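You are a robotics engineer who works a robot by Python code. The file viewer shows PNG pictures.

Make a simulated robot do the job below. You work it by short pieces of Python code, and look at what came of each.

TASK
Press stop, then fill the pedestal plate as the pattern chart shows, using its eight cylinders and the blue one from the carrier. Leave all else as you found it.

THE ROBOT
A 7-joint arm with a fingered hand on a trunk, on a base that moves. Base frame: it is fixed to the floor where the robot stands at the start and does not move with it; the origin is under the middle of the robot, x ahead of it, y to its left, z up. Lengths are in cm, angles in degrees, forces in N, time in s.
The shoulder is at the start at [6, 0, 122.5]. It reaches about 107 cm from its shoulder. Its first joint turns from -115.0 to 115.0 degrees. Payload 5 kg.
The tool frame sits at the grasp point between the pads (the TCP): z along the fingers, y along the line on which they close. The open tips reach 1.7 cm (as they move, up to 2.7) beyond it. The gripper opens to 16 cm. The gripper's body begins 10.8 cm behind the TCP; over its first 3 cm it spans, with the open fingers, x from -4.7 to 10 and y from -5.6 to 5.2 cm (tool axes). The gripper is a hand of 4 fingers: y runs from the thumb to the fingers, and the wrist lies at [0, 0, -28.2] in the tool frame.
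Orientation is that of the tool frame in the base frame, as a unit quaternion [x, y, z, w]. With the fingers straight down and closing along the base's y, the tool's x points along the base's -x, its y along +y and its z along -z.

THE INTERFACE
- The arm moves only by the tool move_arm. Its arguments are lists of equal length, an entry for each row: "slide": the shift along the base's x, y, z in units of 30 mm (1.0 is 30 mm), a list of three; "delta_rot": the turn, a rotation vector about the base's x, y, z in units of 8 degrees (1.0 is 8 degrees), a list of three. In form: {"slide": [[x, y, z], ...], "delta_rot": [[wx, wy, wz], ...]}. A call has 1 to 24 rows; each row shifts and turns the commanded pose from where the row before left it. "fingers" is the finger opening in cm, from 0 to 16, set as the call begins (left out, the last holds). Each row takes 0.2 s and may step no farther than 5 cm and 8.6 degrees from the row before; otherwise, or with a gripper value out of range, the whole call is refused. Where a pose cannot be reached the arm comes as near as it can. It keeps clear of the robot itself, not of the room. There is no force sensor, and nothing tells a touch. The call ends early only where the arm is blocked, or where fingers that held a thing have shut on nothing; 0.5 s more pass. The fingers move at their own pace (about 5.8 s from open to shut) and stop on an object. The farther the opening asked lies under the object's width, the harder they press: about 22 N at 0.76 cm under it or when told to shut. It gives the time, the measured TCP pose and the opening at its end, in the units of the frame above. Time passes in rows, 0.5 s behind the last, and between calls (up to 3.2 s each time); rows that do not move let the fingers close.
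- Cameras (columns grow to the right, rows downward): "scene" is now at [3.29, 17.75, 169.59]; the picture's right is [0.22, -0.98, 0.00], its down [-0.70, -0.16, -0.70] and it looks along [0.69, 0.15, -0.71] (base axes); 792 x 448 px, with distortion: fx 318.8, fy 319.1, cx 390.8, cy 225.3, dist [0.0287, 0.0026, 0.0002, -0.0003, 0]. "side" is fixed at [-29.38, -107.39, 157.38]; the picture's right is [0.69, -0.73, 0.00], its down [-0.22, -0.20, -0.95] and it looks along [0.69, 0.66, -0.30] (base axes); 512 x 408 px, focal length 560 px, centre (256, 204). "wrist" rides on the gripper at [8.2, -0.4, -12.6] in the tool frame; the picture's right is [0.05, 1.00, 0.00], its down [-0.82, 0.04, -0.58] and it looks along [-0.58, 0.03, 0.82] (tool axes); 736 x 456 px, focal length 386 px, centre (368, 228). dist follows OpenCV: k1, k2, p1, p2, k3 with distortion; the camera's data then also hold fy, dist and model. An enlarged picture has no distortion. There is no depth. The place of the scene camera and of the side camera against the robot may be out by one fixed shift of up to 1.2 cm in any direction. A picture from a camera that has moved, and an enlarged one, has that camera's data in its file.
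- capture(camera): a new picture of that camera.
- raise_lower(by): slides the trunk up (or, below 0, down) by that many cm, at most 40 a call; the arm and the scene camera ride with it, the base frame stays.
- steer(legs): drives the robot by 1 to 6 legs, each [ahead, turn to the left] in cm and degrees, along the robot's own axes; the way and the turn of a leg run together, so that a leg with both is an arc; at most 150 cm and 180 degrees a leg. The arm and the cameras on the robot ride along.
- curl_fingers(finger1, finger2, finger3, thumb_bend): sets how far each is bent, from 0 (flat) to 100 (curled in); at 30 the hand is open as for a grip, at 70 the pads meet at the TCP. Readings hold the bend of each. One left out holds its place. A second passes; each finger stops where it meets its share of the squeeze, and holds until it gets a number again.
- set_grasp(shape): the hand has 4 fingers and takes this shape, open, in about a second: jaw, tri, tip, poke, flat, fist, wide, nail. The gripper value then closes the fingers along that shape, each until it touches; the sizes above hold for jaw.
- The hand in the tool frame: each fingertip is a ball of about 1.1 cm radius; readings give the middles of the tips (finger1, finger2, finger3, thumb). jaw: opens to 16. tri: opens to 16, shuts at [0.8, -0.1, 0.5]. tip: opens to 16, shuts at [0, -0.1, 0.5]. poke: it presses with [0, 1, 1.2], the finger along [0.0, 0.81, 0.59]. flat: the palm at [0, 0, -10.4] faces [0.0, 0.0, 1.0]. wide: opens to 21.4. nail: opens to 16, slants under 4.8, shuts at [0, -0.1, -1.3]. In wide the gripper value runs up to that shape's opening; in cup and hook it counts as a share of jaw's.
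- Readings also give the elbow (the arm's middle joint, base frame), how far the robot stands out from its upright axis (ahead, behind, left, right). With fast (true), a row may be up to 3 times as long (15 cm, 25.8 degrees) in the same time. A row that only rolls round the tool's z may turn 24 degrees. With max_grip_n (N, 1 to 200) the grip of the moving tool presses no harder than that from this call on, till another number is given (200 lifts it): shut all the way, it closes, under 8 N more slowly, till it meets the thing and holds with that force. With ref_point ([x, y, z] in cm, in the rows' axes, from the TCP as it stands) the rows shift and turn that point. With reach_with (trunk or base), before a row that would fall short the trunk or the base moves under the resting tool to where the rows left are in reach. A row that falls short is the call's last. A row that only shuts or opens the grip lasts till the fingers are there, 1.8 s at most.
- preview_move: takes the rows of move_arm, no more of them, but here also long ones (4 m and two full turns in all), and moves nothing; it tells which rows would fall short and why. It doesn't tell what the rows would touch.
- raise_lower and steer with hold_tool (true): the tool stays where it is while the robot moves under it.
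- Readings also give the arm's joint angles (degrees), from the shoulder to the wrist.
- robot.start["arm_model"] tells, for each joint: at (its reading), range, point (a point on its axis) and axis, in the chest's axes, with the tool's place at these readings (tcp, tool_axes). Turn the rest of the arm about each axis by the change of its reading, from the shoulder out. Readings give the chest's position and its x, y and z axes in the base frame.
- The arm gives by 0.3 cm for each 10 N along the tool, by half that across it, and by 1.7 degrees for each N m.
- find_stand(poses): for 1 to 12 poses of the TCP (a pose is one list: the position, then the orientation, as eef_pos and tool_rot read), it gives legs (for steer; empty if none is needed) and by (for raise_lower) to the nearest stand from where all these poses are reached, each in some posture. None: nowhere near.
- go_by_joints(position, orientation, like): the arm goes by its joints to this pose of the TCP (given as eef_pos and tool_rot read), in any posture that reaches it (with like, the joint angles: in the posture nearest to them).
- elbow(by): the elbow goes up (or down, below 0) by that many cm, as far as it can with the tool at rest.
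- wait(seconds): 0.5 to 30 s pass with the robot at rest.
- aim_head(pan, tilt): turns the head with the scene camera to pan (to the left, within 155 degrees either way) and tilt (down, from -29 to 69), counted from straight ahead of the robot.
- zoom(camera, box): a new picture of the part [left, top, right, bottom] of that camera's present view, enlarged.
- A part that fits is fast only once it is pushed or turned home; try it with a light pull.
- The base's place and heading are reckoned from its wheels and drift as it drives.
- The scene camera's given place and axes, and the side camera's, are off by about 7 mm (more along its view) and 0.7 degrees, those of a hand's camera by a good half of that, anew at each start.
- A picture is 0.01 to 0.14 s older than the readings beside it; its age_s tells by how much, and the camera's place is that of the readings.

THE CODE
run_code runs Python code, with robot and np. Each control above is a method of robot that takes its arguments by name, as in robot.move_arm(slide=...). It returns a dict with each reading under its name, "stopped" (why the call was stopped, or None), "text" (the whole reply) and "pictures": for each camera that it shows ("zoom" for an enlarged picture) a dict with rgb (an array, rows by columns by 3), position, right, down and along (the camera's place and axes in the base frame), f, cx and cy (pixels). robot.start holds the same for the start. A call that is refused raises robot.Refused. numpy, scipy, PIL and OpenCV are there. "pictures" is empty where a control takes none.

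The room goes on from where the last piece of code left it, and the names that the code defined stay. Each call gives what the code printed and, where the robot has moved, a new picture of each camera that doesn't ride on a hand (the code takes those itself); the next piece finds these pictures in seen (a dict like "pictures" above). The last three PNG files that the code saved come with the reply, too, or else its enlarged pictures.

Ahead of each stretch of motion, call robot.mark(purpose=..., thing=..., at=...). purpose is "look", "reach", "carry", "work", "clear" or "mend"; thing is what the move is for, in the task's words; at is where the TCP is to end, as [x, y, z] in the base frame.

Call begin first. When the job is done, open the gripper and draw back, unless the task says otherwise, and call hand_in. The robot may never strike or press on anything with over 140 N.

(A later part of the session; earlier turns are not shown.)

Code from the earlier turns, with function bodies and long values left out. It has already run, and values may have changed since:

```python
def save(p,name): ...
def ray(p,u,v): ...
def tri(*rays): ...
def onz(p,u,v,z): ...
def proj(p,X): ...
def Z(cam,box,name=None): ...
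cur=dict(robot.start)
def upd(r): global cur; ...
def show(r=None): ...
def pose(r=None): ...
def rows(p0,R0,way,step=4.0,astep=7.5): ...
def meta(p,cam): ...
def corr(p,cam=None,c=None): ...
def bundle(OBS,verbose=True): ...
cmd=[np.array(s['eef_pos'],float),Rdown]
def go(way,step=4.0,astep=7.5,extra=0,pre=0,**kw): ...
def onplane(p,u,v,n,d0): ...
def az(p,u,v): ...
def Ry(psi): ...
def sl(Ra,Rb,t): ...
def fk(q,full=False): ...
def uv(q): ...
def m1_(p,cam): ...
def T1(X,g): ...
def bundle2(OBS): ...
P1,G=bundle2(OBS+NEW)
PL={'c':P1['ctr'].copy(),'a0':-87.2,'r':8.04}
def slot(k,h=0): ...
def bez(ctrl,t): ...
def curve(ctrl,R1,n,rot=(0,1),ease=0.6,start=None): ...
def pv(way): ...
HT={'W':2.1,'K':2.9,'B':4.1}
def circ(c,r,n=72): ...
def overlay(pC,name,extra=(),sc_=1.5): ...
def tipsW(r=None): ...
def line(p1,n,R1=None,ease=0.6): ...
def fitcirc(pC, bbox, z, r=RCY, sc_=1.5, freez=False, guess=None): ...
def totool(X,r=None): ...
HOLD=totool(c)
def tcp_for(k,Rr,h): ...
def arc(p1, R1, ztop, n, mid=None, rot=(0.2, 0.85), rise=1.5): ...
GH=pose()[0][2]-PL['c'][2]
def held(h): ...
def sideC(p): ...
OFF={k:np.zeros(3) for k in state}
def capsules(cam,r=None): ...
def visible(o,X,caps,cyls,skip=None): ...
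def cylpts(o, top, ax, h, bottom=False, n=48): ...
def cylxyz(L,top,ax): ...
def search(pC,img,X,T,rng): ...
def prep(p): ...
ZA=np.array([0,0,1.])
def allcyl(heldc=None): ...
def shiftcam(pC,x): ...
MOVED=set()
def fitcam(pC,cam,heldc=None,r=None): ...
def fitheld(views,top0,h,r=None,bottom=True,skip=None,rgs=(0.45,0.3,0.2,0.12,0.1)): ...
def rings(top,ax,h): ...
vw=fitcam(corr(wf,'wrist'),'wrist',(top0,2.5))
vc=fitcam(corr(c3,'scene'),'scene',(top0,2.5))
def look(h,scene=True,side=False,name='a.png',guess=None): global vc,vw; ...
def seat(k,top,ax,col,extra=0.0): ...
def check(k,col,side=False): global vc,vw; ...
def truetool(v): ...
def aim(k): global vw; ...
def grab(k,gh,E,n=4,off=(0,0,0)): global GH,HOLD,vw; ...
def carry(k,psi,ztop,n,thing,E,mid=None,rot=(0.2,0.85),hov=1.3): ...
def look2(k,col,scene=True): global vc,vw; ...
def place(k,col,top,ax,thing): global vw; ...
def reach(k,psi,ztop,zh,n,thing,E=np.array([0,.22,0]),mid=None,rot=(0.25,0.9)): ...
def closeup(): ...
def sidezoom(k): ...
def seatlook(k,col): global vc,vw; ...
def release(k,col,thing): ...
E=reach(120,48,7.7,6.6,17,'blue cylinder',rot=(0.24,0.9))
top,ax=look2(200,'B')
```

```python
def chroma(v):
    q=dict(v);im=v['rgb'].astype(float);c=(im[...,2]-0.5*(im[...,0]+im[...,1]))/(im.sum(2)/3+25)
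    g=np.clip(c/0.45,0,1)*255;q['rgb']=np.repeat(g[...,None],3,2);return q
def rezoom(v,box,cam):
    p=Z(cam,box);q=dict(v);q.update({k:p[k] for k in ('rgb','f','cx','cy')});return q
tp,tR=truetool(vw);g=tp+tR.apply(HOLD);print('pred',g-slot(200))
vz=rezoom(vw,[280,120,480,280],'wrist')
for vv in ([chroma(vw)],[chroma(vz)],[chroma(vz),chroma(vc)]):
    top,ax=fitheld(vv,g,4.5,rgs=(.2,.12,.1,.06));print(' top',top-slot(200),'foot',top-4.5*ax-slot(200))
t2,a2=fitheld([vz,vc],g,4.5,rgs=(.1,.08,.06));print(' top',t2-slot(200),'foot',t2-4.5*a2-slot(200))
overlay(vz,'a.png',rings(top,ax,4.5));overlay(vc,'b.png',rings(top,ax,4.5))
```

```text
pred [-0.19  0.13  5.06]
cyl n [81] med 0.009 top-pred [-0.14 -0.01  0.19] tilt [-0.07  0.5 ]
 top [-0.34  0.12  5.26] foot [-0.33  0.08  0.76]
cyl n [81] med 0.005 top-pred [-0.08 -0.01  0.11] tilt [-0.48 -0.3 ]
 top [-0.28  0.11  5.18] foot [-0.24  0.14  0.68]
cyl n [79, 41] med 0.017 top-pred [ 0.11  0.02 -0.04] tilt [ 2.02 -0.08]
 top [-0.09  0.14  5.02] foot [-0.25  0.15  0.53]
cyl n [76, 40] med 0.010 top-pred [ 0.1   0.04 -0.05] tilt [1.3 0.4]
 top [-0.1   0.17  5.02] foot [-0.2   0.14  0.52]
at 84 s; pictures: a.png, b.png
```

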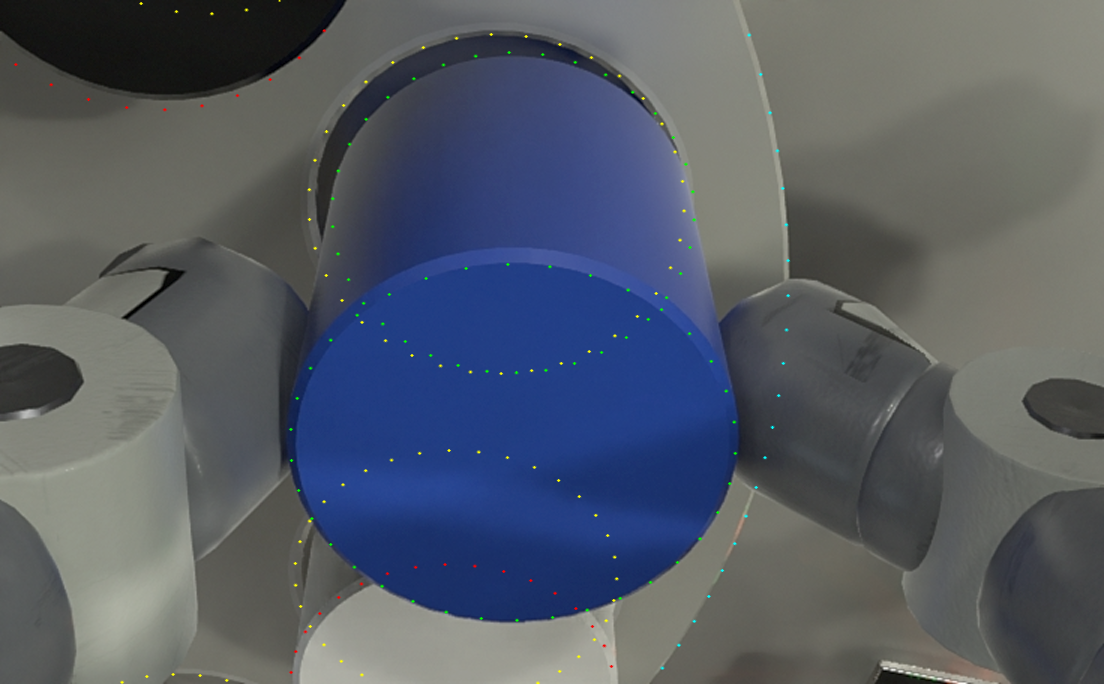

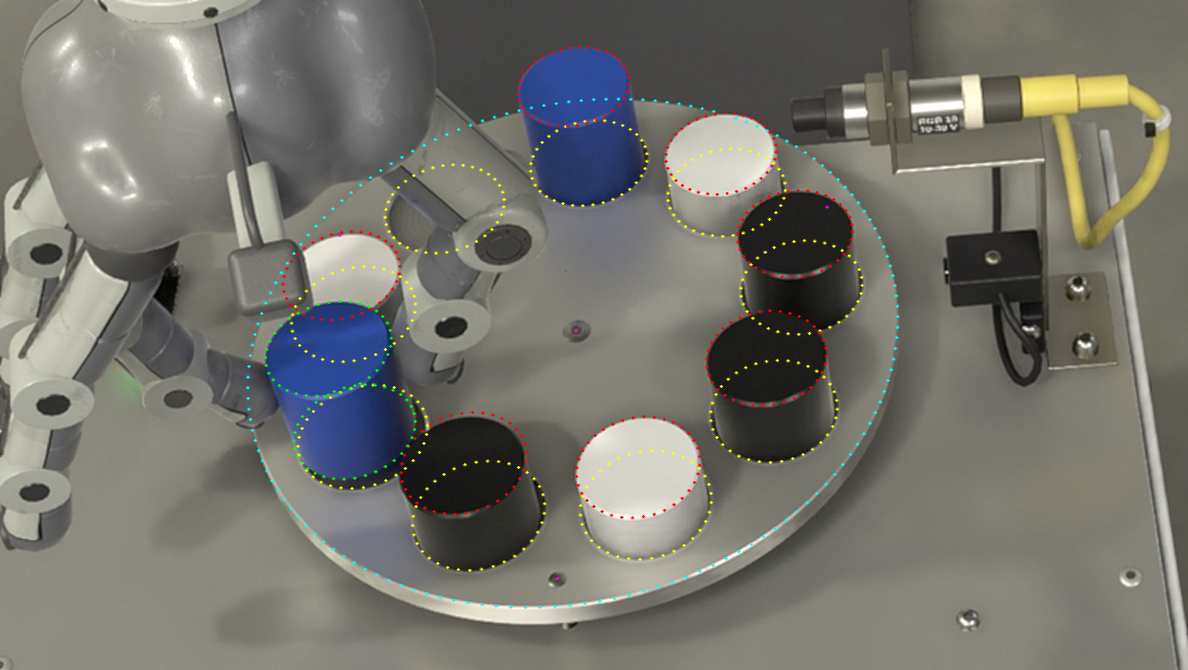

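```python
seat(200,slot(200,5.06)+[-.14,.08,0],ZA,'B');t,a=seatlook(200,'B')
```

```text
shift [ 0.14 -0.08  0.  ] down 0.960000000000008
rows 4 stopped None err [-0.06  0.24 -0.  ] [-0.01  0.11  0.19] w 3.74
wrist fit [-0.11 -0.02 -0.2   0.29 -0.32  0.2 ] n 263 / 367 med err cm 0.011
scene fit [ 0.18  0.93  0.21 -0.46  0.14 -0.36] n 401 / 402 med err cm 0.012
cyl n [54, 12] med 0.009 top-pred [-0.09  0.01  0.15] tilt [-1.4 -0. ]
E [-0.15  0.3  -0.1 ] tool h 3.373207580771748 foot [ 0.02  0.01 -0.25]
at 85 s; pictures: scene, side, a.png, b.png, c.png
```

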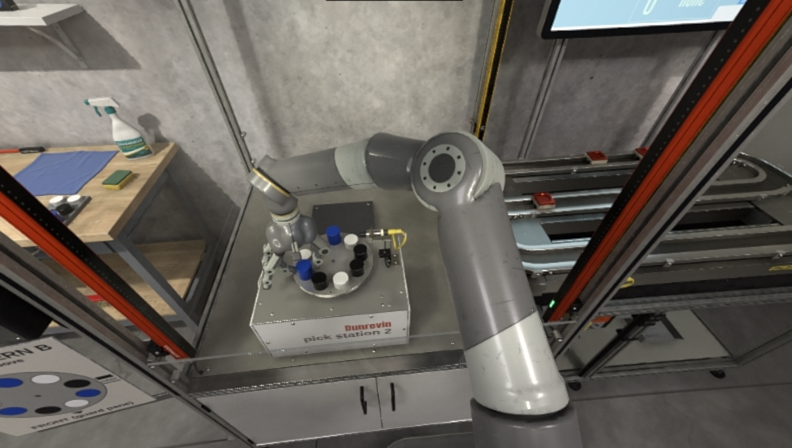

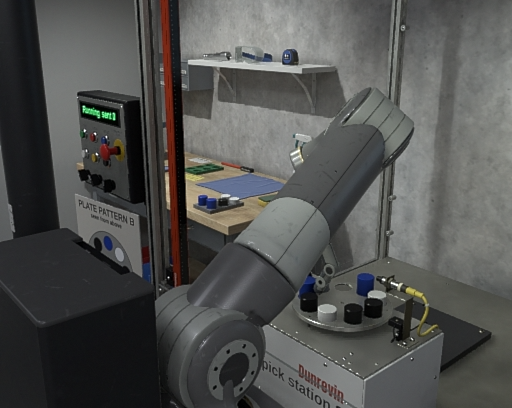

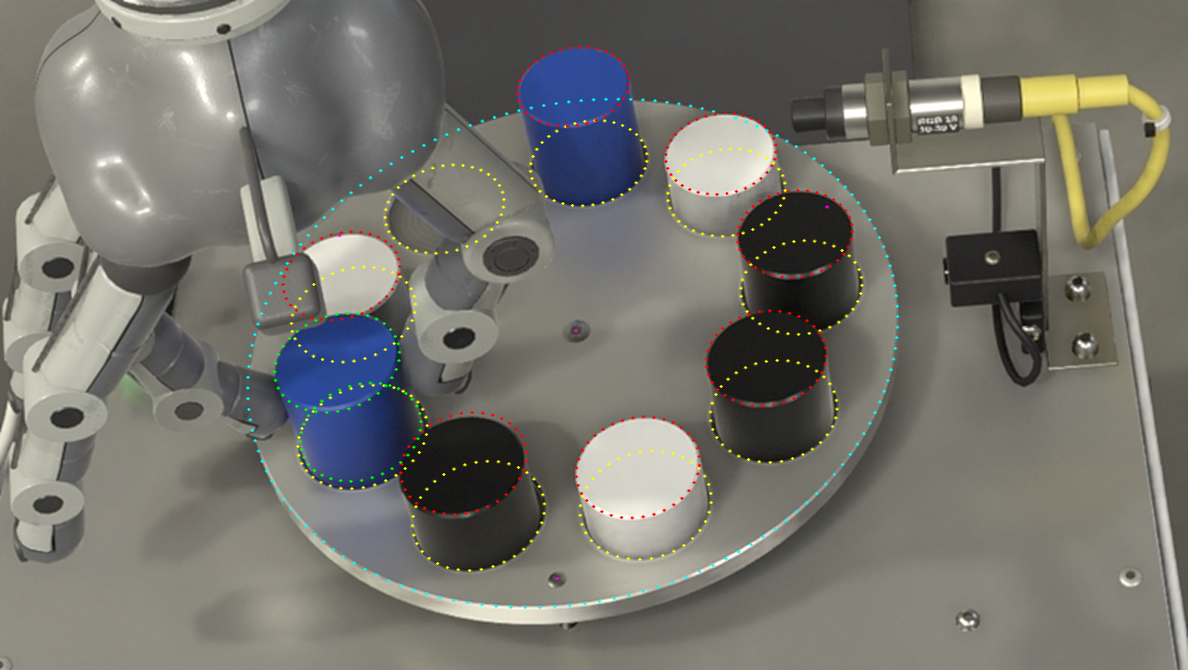

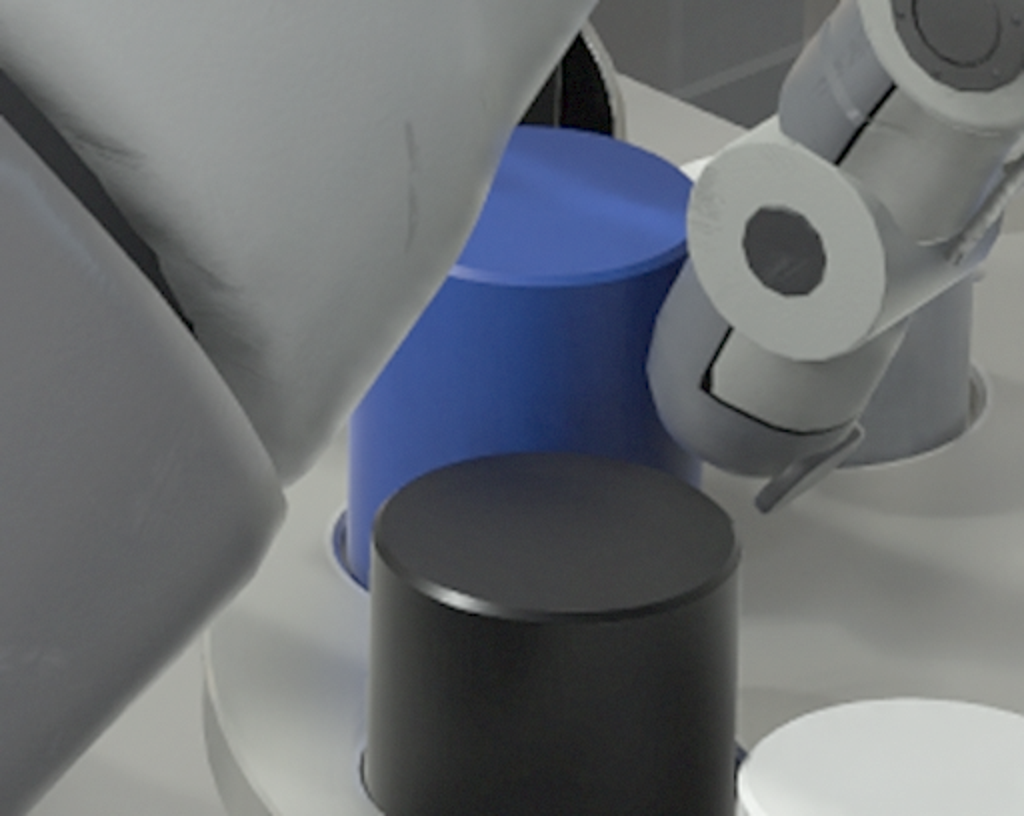

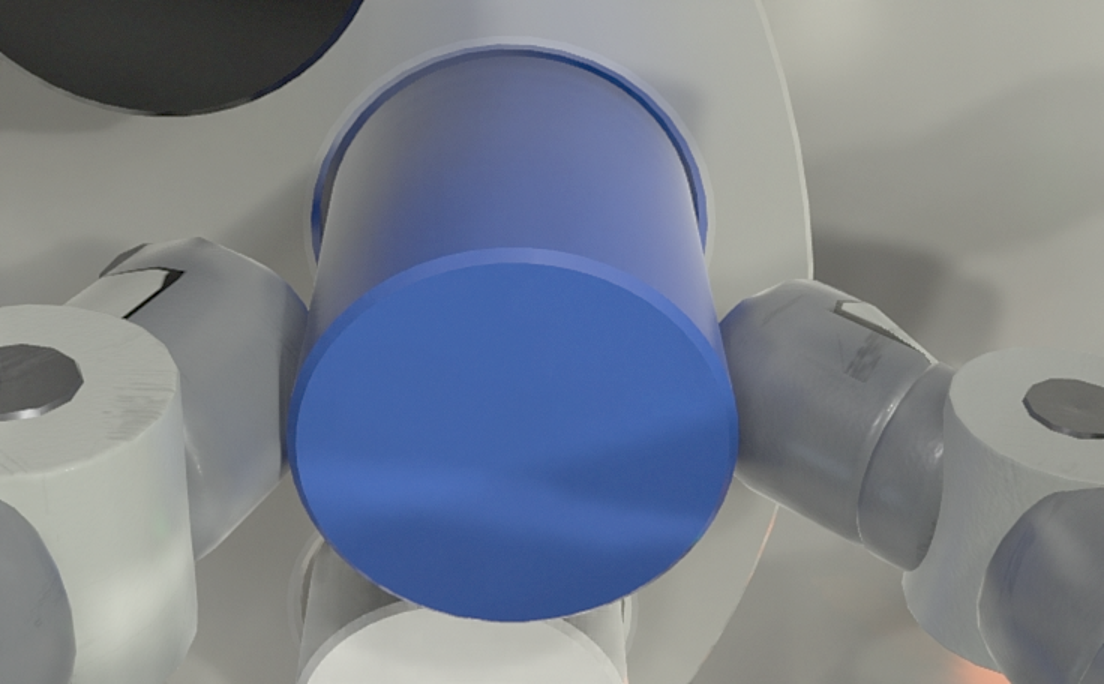

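```python
release(200,'B','blue cylinder')
E=reach(320,53,7.5,5.6,12,'black cylinder',E=np.array([-.03,.2,0]),rot=(0.25,0.85))
_=Z('side',[270,215,450,355],'b.png')
```

```text
rows 1 stopped None err [-0.06  0.19 -0.02] [-0.01  0.11  0.19] w 5.55
[2.0, 56.0, 2.0, 56.0]
wrist fit [-0.1  -0.01 -0.19  0.28 -0.27  0.18] n 276 / 379 med err cm 0.011
scene fit [ 0.18  0.99  0.22 -0.49  0.15 -0.38] n 404 / 405 med err cm 0.012
cyl n [61, 24] med 0.007 top-pred [-0.03  0.04  0.02] tilt [-0.39  0.19]
12 every row is in reach
rows 12 stopped None err [-0.08  0.14  0.08] [ 0.18  0.18 -0.09] w 5.56
[1.0, 56.0, 3.0, 56.0] [16.2, 42.6, 53.0, 97.5, -57.8, 70.5, -29.0] [37.31, -71.65, 149.0]
wrist fit [ 0.11  0.29 -0.23 -0.1   0.1  -0.  ] n 325 / 445 med err cm 0.010
true-cmd [-0.15  0.23 -0.05] [ 0.04  0.25 -0.08] true-slot [-0.12  0.03  5.55]
at 89 s; pictures: scene, side, c.png, a.png, b.png
```

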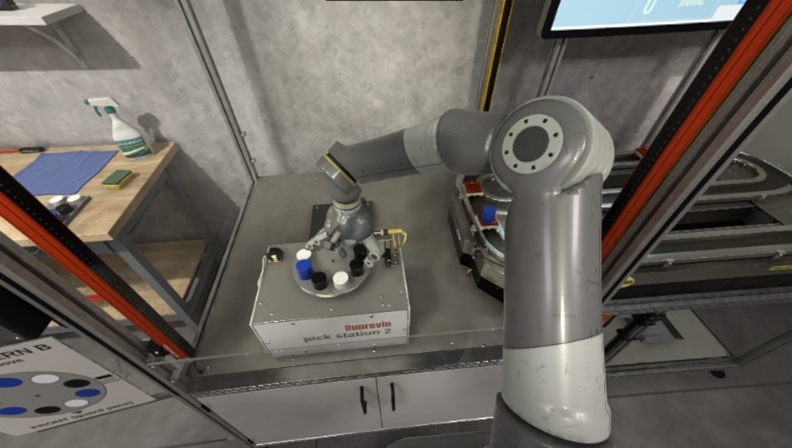

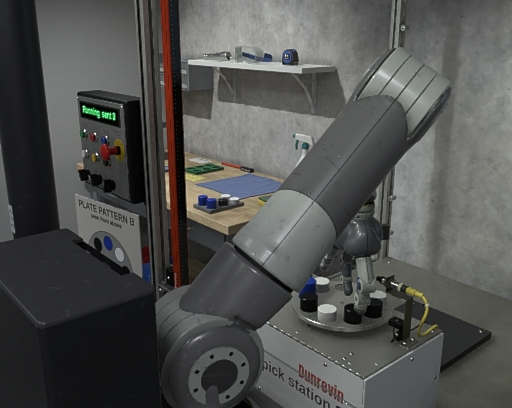

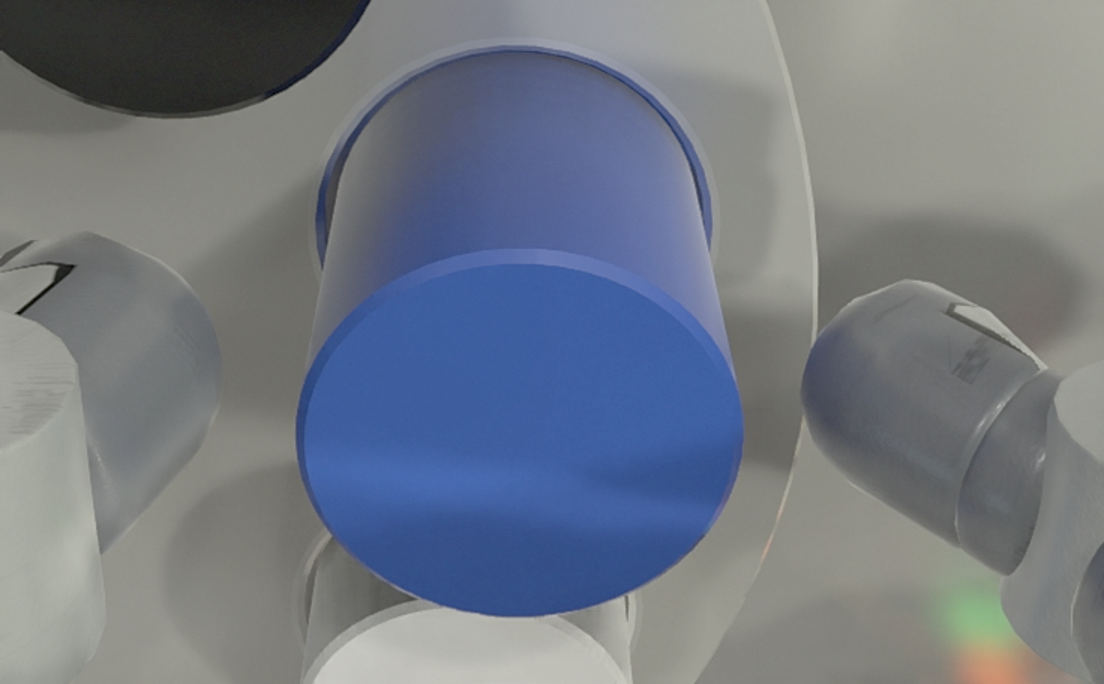

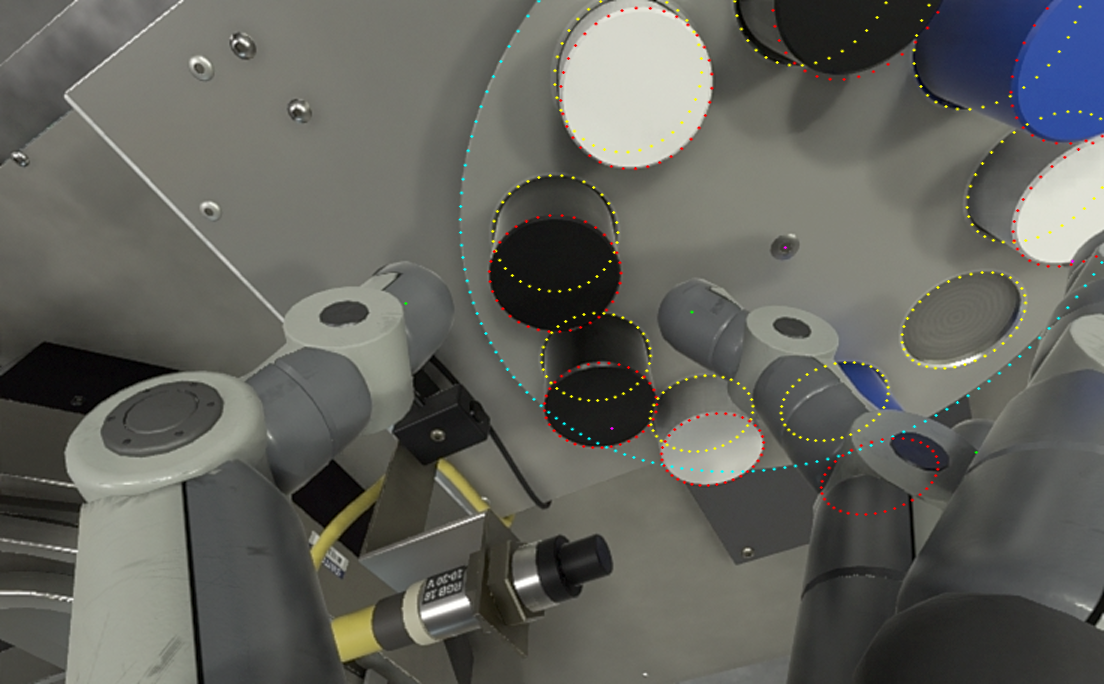

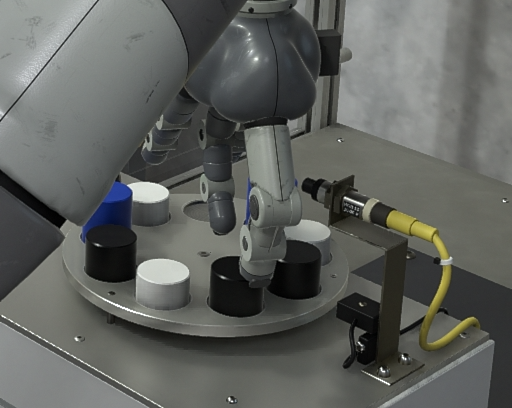

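```python
grab(320,2.55,np.array([-.1,.22,-.07]),off=(-0.03,0.05,0))
assert 3.4<cur['gripper_width']<4.1
carry(120,46,6.9,12,'black cylinder',np.array([-0.05,.3,-.07]),rot=(0.3,0.85),hov=1.0)
def look3(k,col):
    global vw,vc,vz
    h=HT[col]+0.4;g=pose()[0]+pose()[1].apply(HOLD)
    vw=fitcam(corr(Z('wrist',[0,0,736,456]),'wrist'),'wrist',(g,h));tp,tR=truetool(vw);g=tp+tR.apply(HOLD)
    print('E',tp-cmd[0],'pred',g-slot(k))
    vz=rezoom(vw,[280,120,480,280],'wrist')
    vc=fitcam(corr(Z('scene',[265,220,405,303]),'scene'),'scene',(g,h))
    for vv in ([vz],[vz,vc]):
        top,ax=fitheld(vv,g,h,rgs=(.15,.1,.08,.06));print(' top',top-slot(k),'foot',top-h*ax-slot(k))
    overlay(vz,'a.png',rings(top,ax,h));overlay(vc,'b.png',rings(top,ax,h));closeup();return top,ax
top,ax=look3(120,'K')
```

```text
rows 4 stopped None err [-0.11  0.07 -0.02] [ 0.07  0.22 -0.09] w 5.56
rows 1 stopped None err [-0.1   0.08 -0.02] [ 0.15  0.07 -0.09] w 3.69
[12.0, 62.0, 13.0, 61.0] [[2.95, 11.33, -0.44], [0.03, 2.79, 0.6], [-3.02, 11.04, -0.37], [-0.01, -2.97, 0.34]]
wrist fit [ 0.    0.14 -0.12 -0.06  0.2   0.02] n 214 / 337 med err cm 0.009
cyl n [36] med 0.006 top-pred [-0.02 -0.01  0.06] tilt [-0.33  0.29]
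HOLD [-0.1   0.07 -0.29] GH 2.6092742702499123 top-slot [ 0.01 -0.04  2.9 ] E [-0.15  0.21 -0.01]
12 every row is in reach
rows 12 stopped None err [-0.08  0.21  0.18] [ 0.06 -0.15  0.06] w 3.62
[27.0, 62.0, 28.0, 61.0] [-6.3, 60.1, 44.8, 61.2, -64.7, 85.9, -31.0] [45.03, -60.8, 139.35]
wrist fit [-0.    0.27 -0.03  0.21 -0.2   0.25] n 188 / 410 med err cm 0.010
E [-0.06  0.35  0.02] pred [-0.02  0.05  3.99]
scene fit [ 0.05  0.38  0.34 -0.11  0.14 -0.24] n 462 / 462 med err cm 0.010
cyl n [57] med 0.005 top-pred [-0.04  0.    0.06] tilt [-1.01 -0.68]
 top [-0.05  0.05  4.05] foot [0.01 0.09 0.75]
cyl n [58, 46] med 0.006 top-pred [-0.01 -0.03  0.04] tilt [-0.61 -1.23]
 top [-0.03  0.02  4.03] foot [0.01 0.09 0.73]
at 95 s; pictures: scene, side, a.png, b.png, c.png
```

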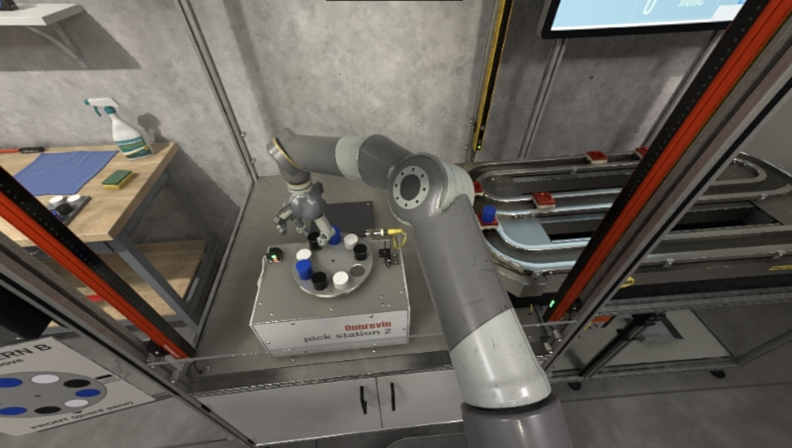

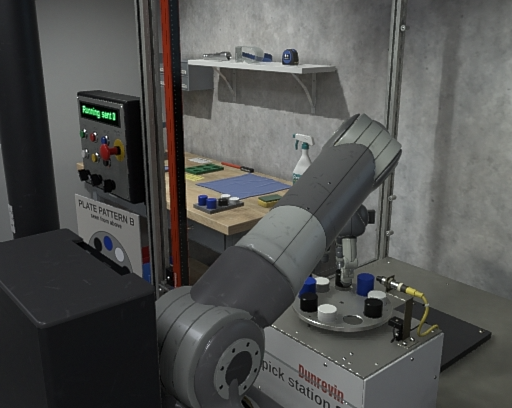

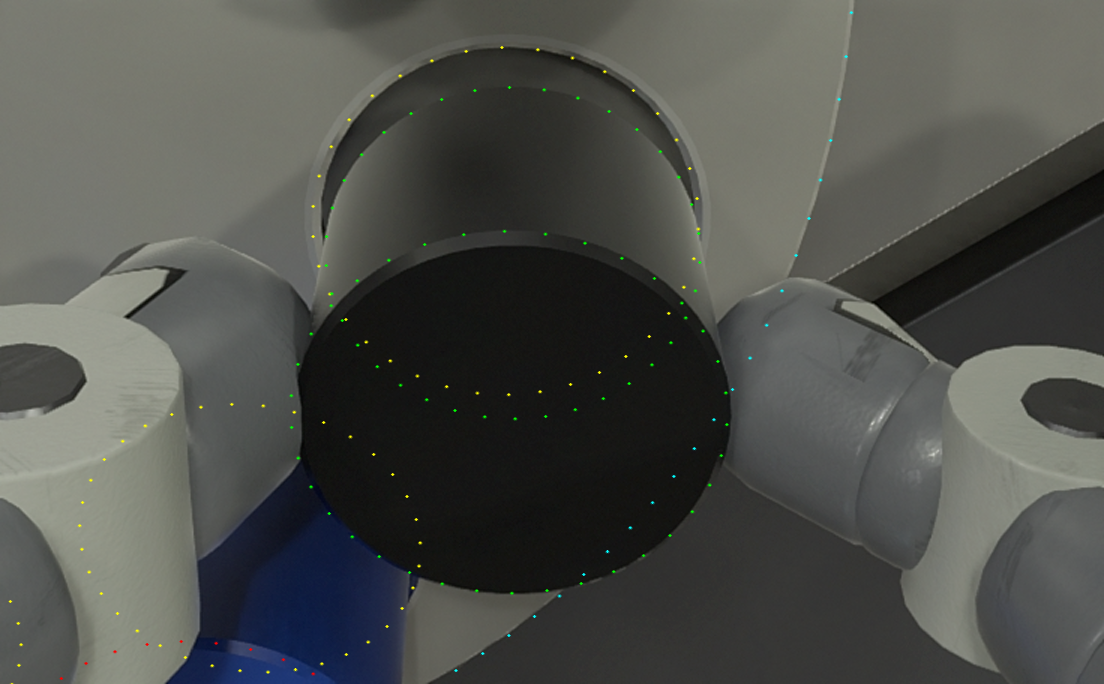

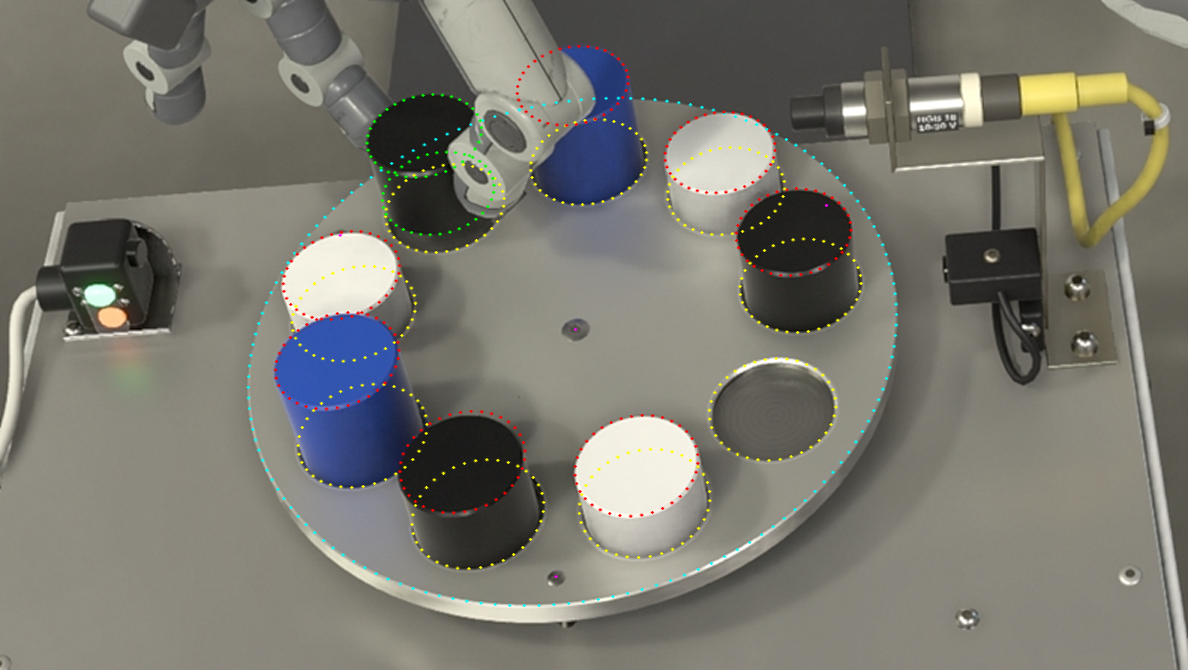

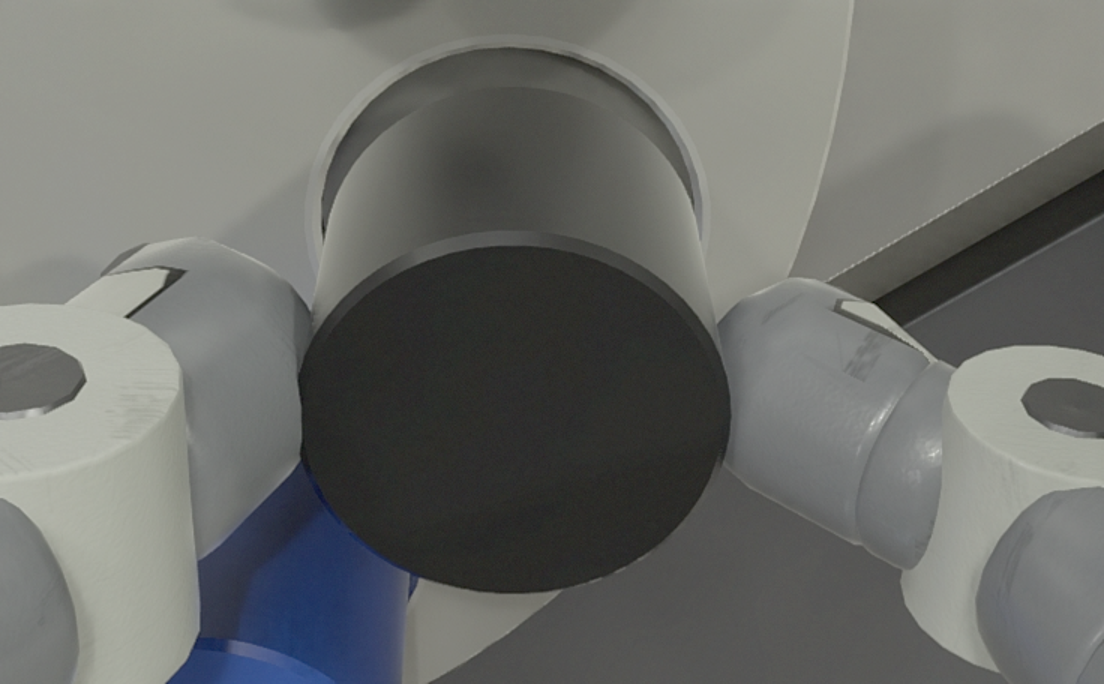

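```python
seat(120,slot(120,4.02)+[0,.04,0],ZA,'K');t,a=seatlook(120,'K')
```

```text
shift [-0.   -0.04  0.  ] down 1.1199999999999903
rows 4 stopped None err [-0.    0.31  0.17] [ 0.17 -0.19 -0.05] w 3.62
wrist fit [ 0.07  0.13 -0.28  0.25 -0.08  0.09] n 185 / 405 med err cm 0.010
scene fit [ 0.05  0.44  0.31 -0.14  0.13 -0.27] n 460 / 460 med err cm 0.009
cyl n [34, 27] med 0.013 top-pred [ 0.02  0.07 -0.03] tilt [-1.87  0.58]
E [-0.03  0.4   0.02] tool h 2.577530506297805 foot [ 0.12  0.03 -0.43]
at 96 s; pictures: scene, side, a.png, b.png, c.png
```

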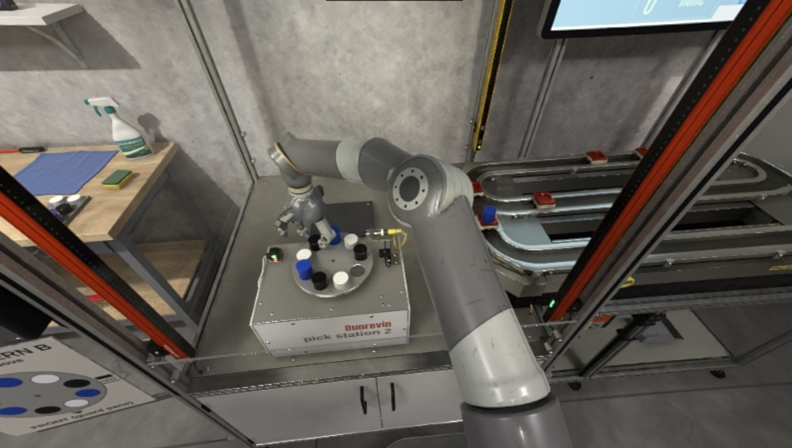

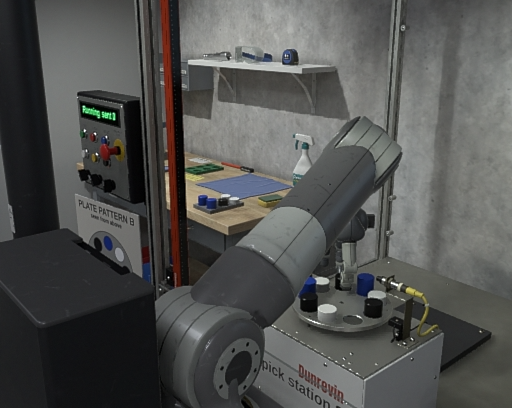

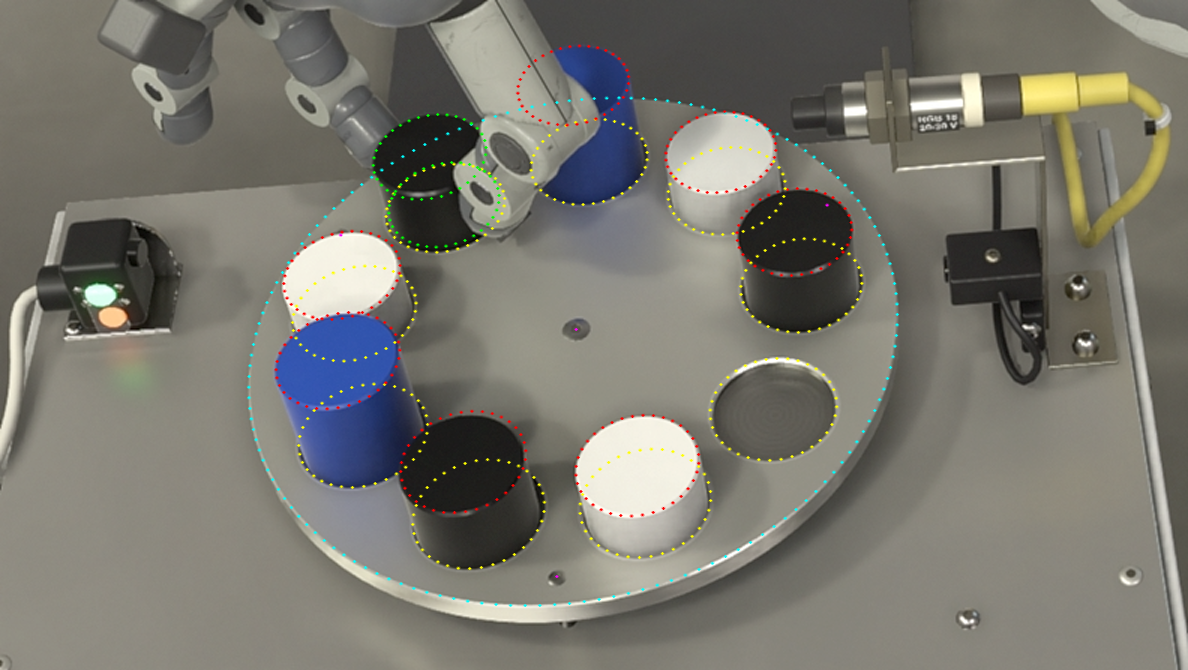

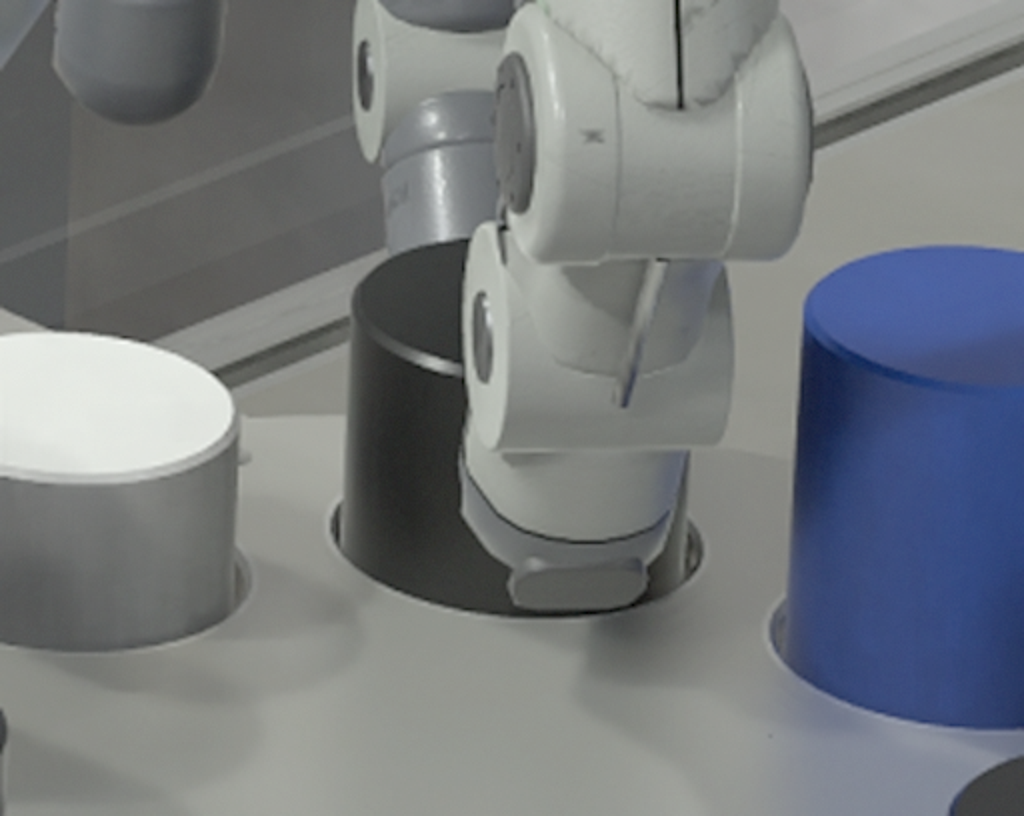

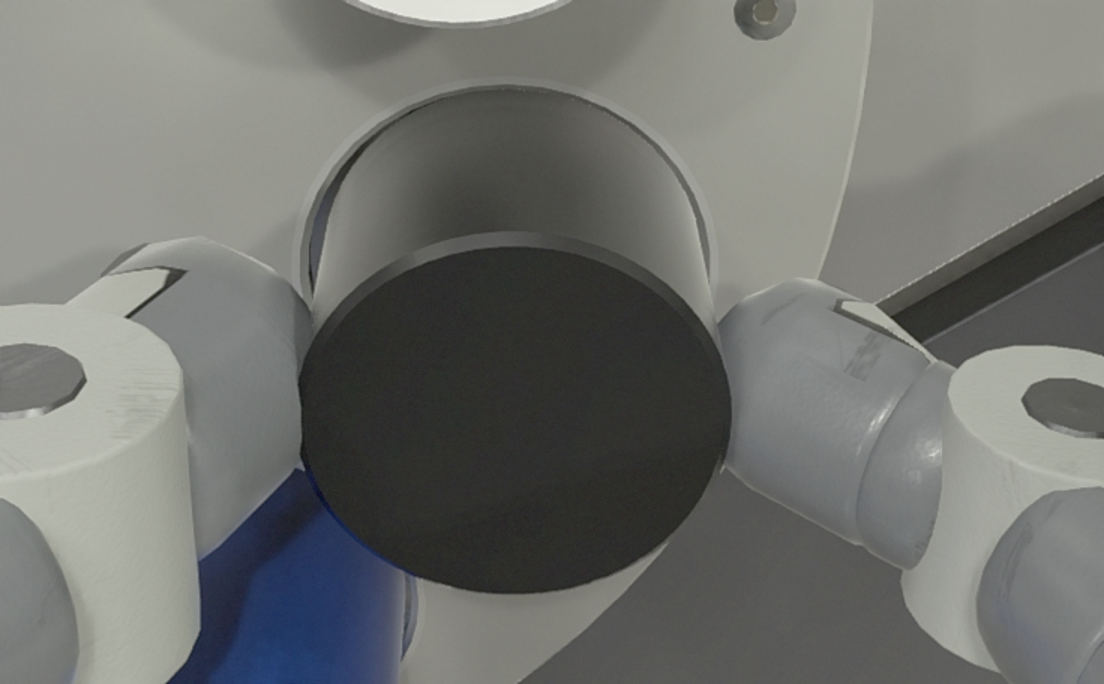

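```python
release(120,'K','black cylinder')
car4=Z('scene',[440,180,572,255]);save(car4,'c.png')
cv_=dict(vc);cv_.update({k:car4[k] for k in ('rgb','f','cx','cy')})
print(proj(cv_,[P1[n] for n in ('carT','carA','carB','carC')]))
from scipy.ndimage import gaussian_filter1d
def rounded(pts_,n,R1=None,smooth=2.0,ramp=0.25):
    pts_=np.array([cmd[0]]+list(pts_),float);d=np.r_[0,np.cumsum(np.linalg.norm(np.diff(pts_,axis=0),axis=1))]
    s_=np.linspace(0,d[-1],int(d[-1]*10));X=np.stack([np.interp(s_,d,pts_[:,i]) for i in range(3)],1);m=len(X)
    Xp=np.r_[2*X[0]-X[:0:-1],X,2*X[-1]-X[-2::-1]];X=gaussian_filter1d(Xp,smooth*10,axis=0)[m-1:2*m-1]
    d=np.r_[0,np.cumsum(np.linalg.norm(np.diff(X,axis=0),axis=1))]
    tt=(np.arange(n)+.5)/n;v=np.clip(0.3+0.7*np.minimum(tt,1-tt)/ramp,0,1);c=np.cumsum(v)/v.sum()
    return [(np.array([np.interp(a*d[-1],d,X[:,i]) for i in range(3)]),sl(cmd[1],R1 or cmd[1],np.clip((a-.12)/.7,0,1)),4.99) for a in c]
CT=P1['carT'].copy();p0=cmd[0].copy()
wayC=rounded([p0+[0,0,6.5],[78,-43,113],[80,-72,113],[CT[0],CT[1]+2.5,105.5],CT+[0,0,3.2]],21,Ry(53),smooth=1.8)
print(np.array([w_[0] for w_ in wayC]));pv(wayC)
pv(wayC+[(CT-[0,0,.8],None,4.99)])
q=np.array(cur['joint angles'],float)
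for j4 in (2,10,20,24,30,40,50,60):
    q[3]=j4;pj=fk(q,True)[2];a_=pj[5]-pj[1];e=pj[3]-pj[1];print(j4,np.linalg.norm(a_),np.linalg.norm(np.cross(a_,e))/np.linalg.norm(a_))
```

```text
rows 1 stopped None err [-0.09  0.15  0.  ] [ 0.06 -0.15  0.31] w 5.57
[4.0, 56.0, 3.0, 56.0]
wrist fit [ 0.08  0.21 -0.11  0.24 -0.19  0.06] n 202 / 431 med err cm 0.010
scene fit [-0.03  0.46  0.28 -0.14  0.08 -0.28] n 453 / 454 med err cm 0.010
cyl n [55, 40] med 0.013 top-pred [ 0.    0.08 -0.02] tilt [-1.66  0.57]
[[298.7  179.91]
 [231.85 203.33]
 [257.04 260.39]
 [338.54 254.04]]
[[ 76.37 -37.99 102.38]
 [ 76.37 -38.01 104.33]
 [ 76.47 -38.3  106.76]
 [ 76.93 -39.72 109.31]
 [ 77.65 -42.09 111.77]
 [ 78.17 -45.67 112.96]
 [ 78.45 -49.55 113.  ]
 [ 78.72 -53.42 113.  ]
 [ 78.99 -57.3  113.  ]
 [ 79.25 -61.18 113.  ]
 [ 79.52 -65.05 113.  ]
 [ 79.79 -68.93 112.99]
 [ 79.99 -72.77 112.55]
 [ 80.06 -76.44 111.26]
 [ 80.1  -80.05 109.84]
 [ 80.15 -83.67 108.43]
 [ 80.19 -86.93 107.15]
 [ 80.22 -89.66 105.96]
 [ 80.24 -91.61 104.49]
 [ 80.24 -92.83 102.97]
 [ 80.24 -93.64 101.8 ]]
21 every row is in reach
22 every row is in reach
2 78.1280243689058 3.270127249432895
10 78.39394512230385 0.5373836638072591
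20 78.18931979904225 2.880711719367457
24 77.94062150735132 4.243252463603368
30 77.38966444213254 6.27685224079083
40 76.00106610502452 9.625214055568453
50 74.03409505378299 12.900306741491987
60 71.50372452461889 16.077196941943285
at 97 s; pictures: scene, side, a.png, b.png, c.png
```

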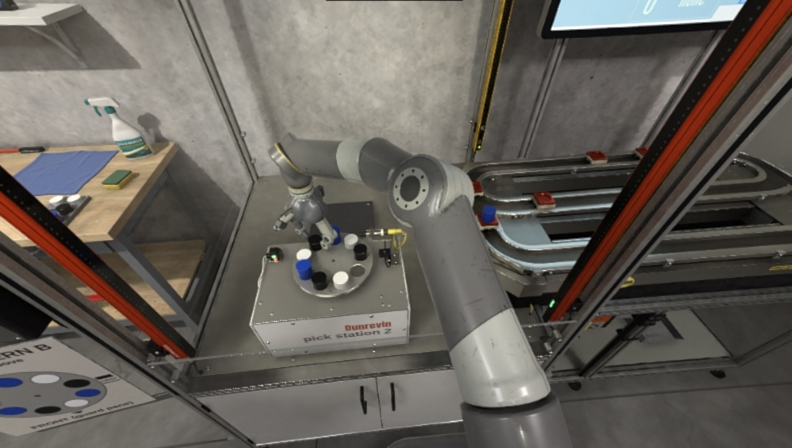

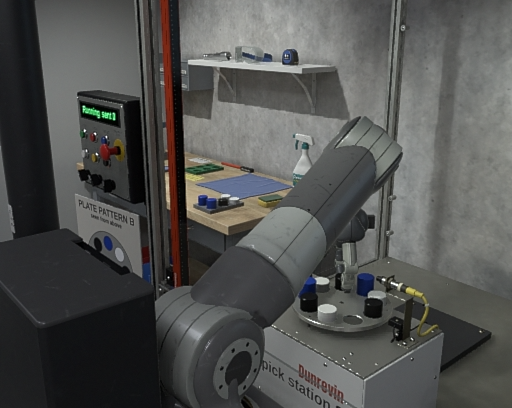

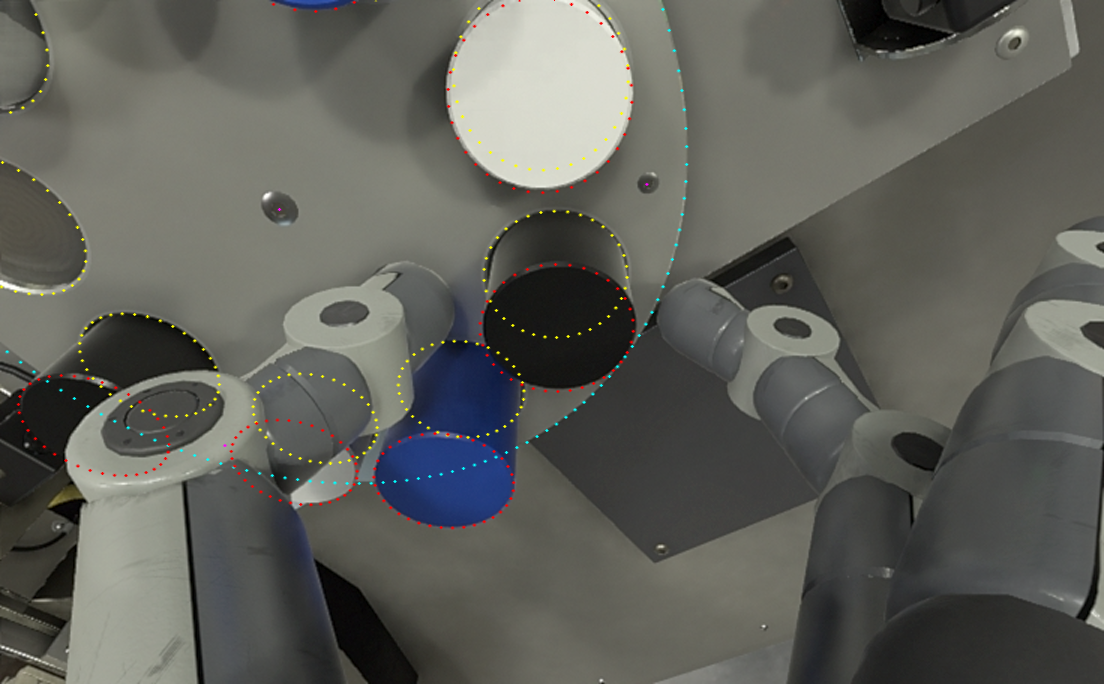

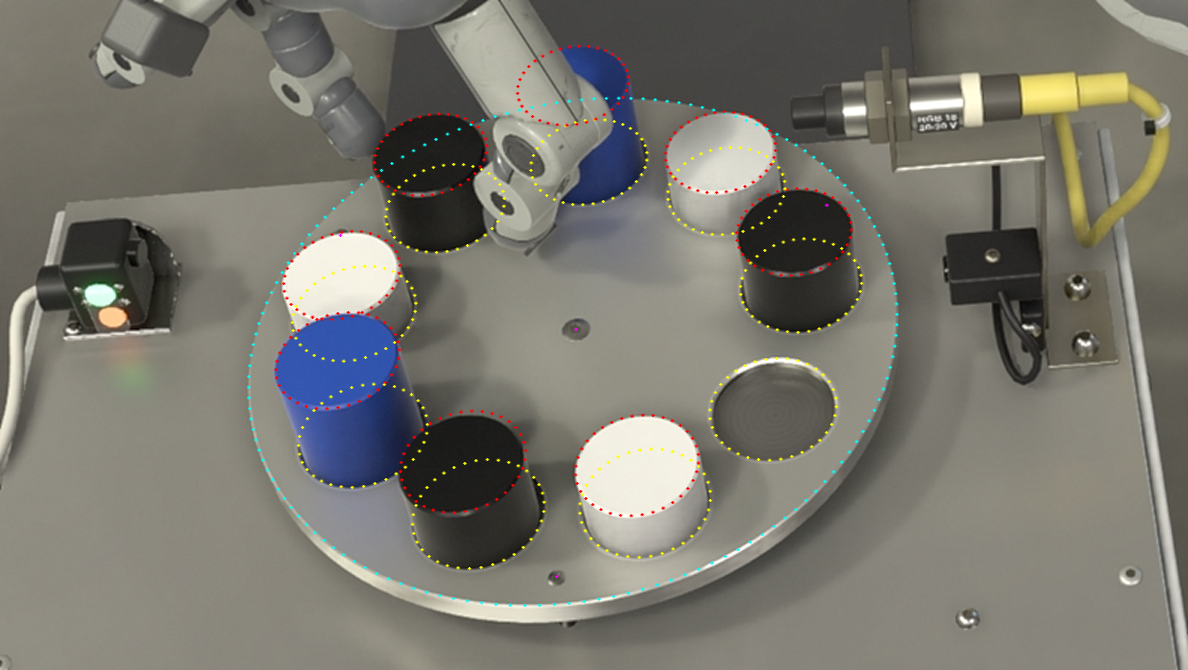

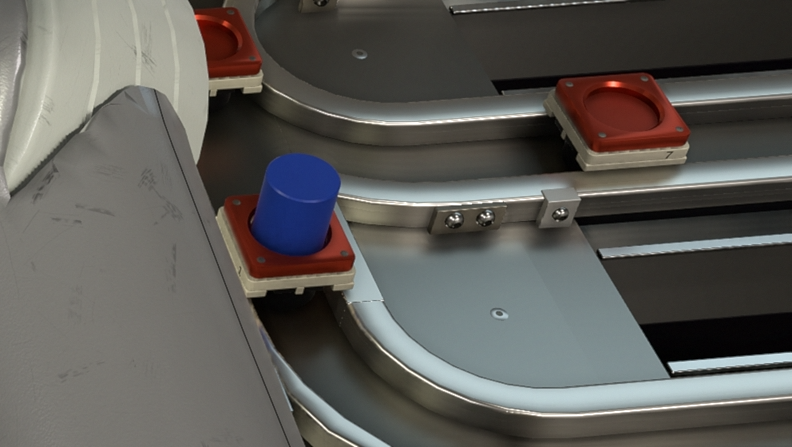

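```python
vc_plate=dict(vc)
robot.mark(purpose='reach',thing='blue cylinder on the carrier',at=(CT-[0,0,.8]).round(1).tolist())
r=go(wayC,astep=8.55);show()
wk=Z('wrist',[0,0,736,456]);wkC=corr(wk,'wrist');wkC['cam']='wrist'
overlay(wkC,'a.png',rings(CT,ZA,3.7)+[[P1[n] for n in ('carA','carB','carC')]])
```

```text
rows 21 stopped None err [-0.08  0.37  0.09] [-0.07  0.14  0.17] w 5.57
stopped : None
time_s : 101.7
eef_pos : [80.16, -93.27, 101.89]
tool_rot : [0.316, 0.949, -0.001, -0.001]
gripper_width : 5.57
shape : tip
bend : [1.0, 56.0, 1.0, 56.0]
fingertips : [[2.98, 12.49, -1.43], [-0.02, 3.9, 0.54], [-3.0, 12.47, -1.51], [-0.02, -4.09, 0.35]]
joint angles : [28.0, 69.2, 37.7, 36.9, -64.9, 97.0, -95.3]
elbow : [42.31, -82.28, 133.33]
robot x, y, heading : [4.0, -62.82, -6.7]
chest position : [4.26, -62.8, 122.54]
at 102 s; pictures: scene, side, a.png
```

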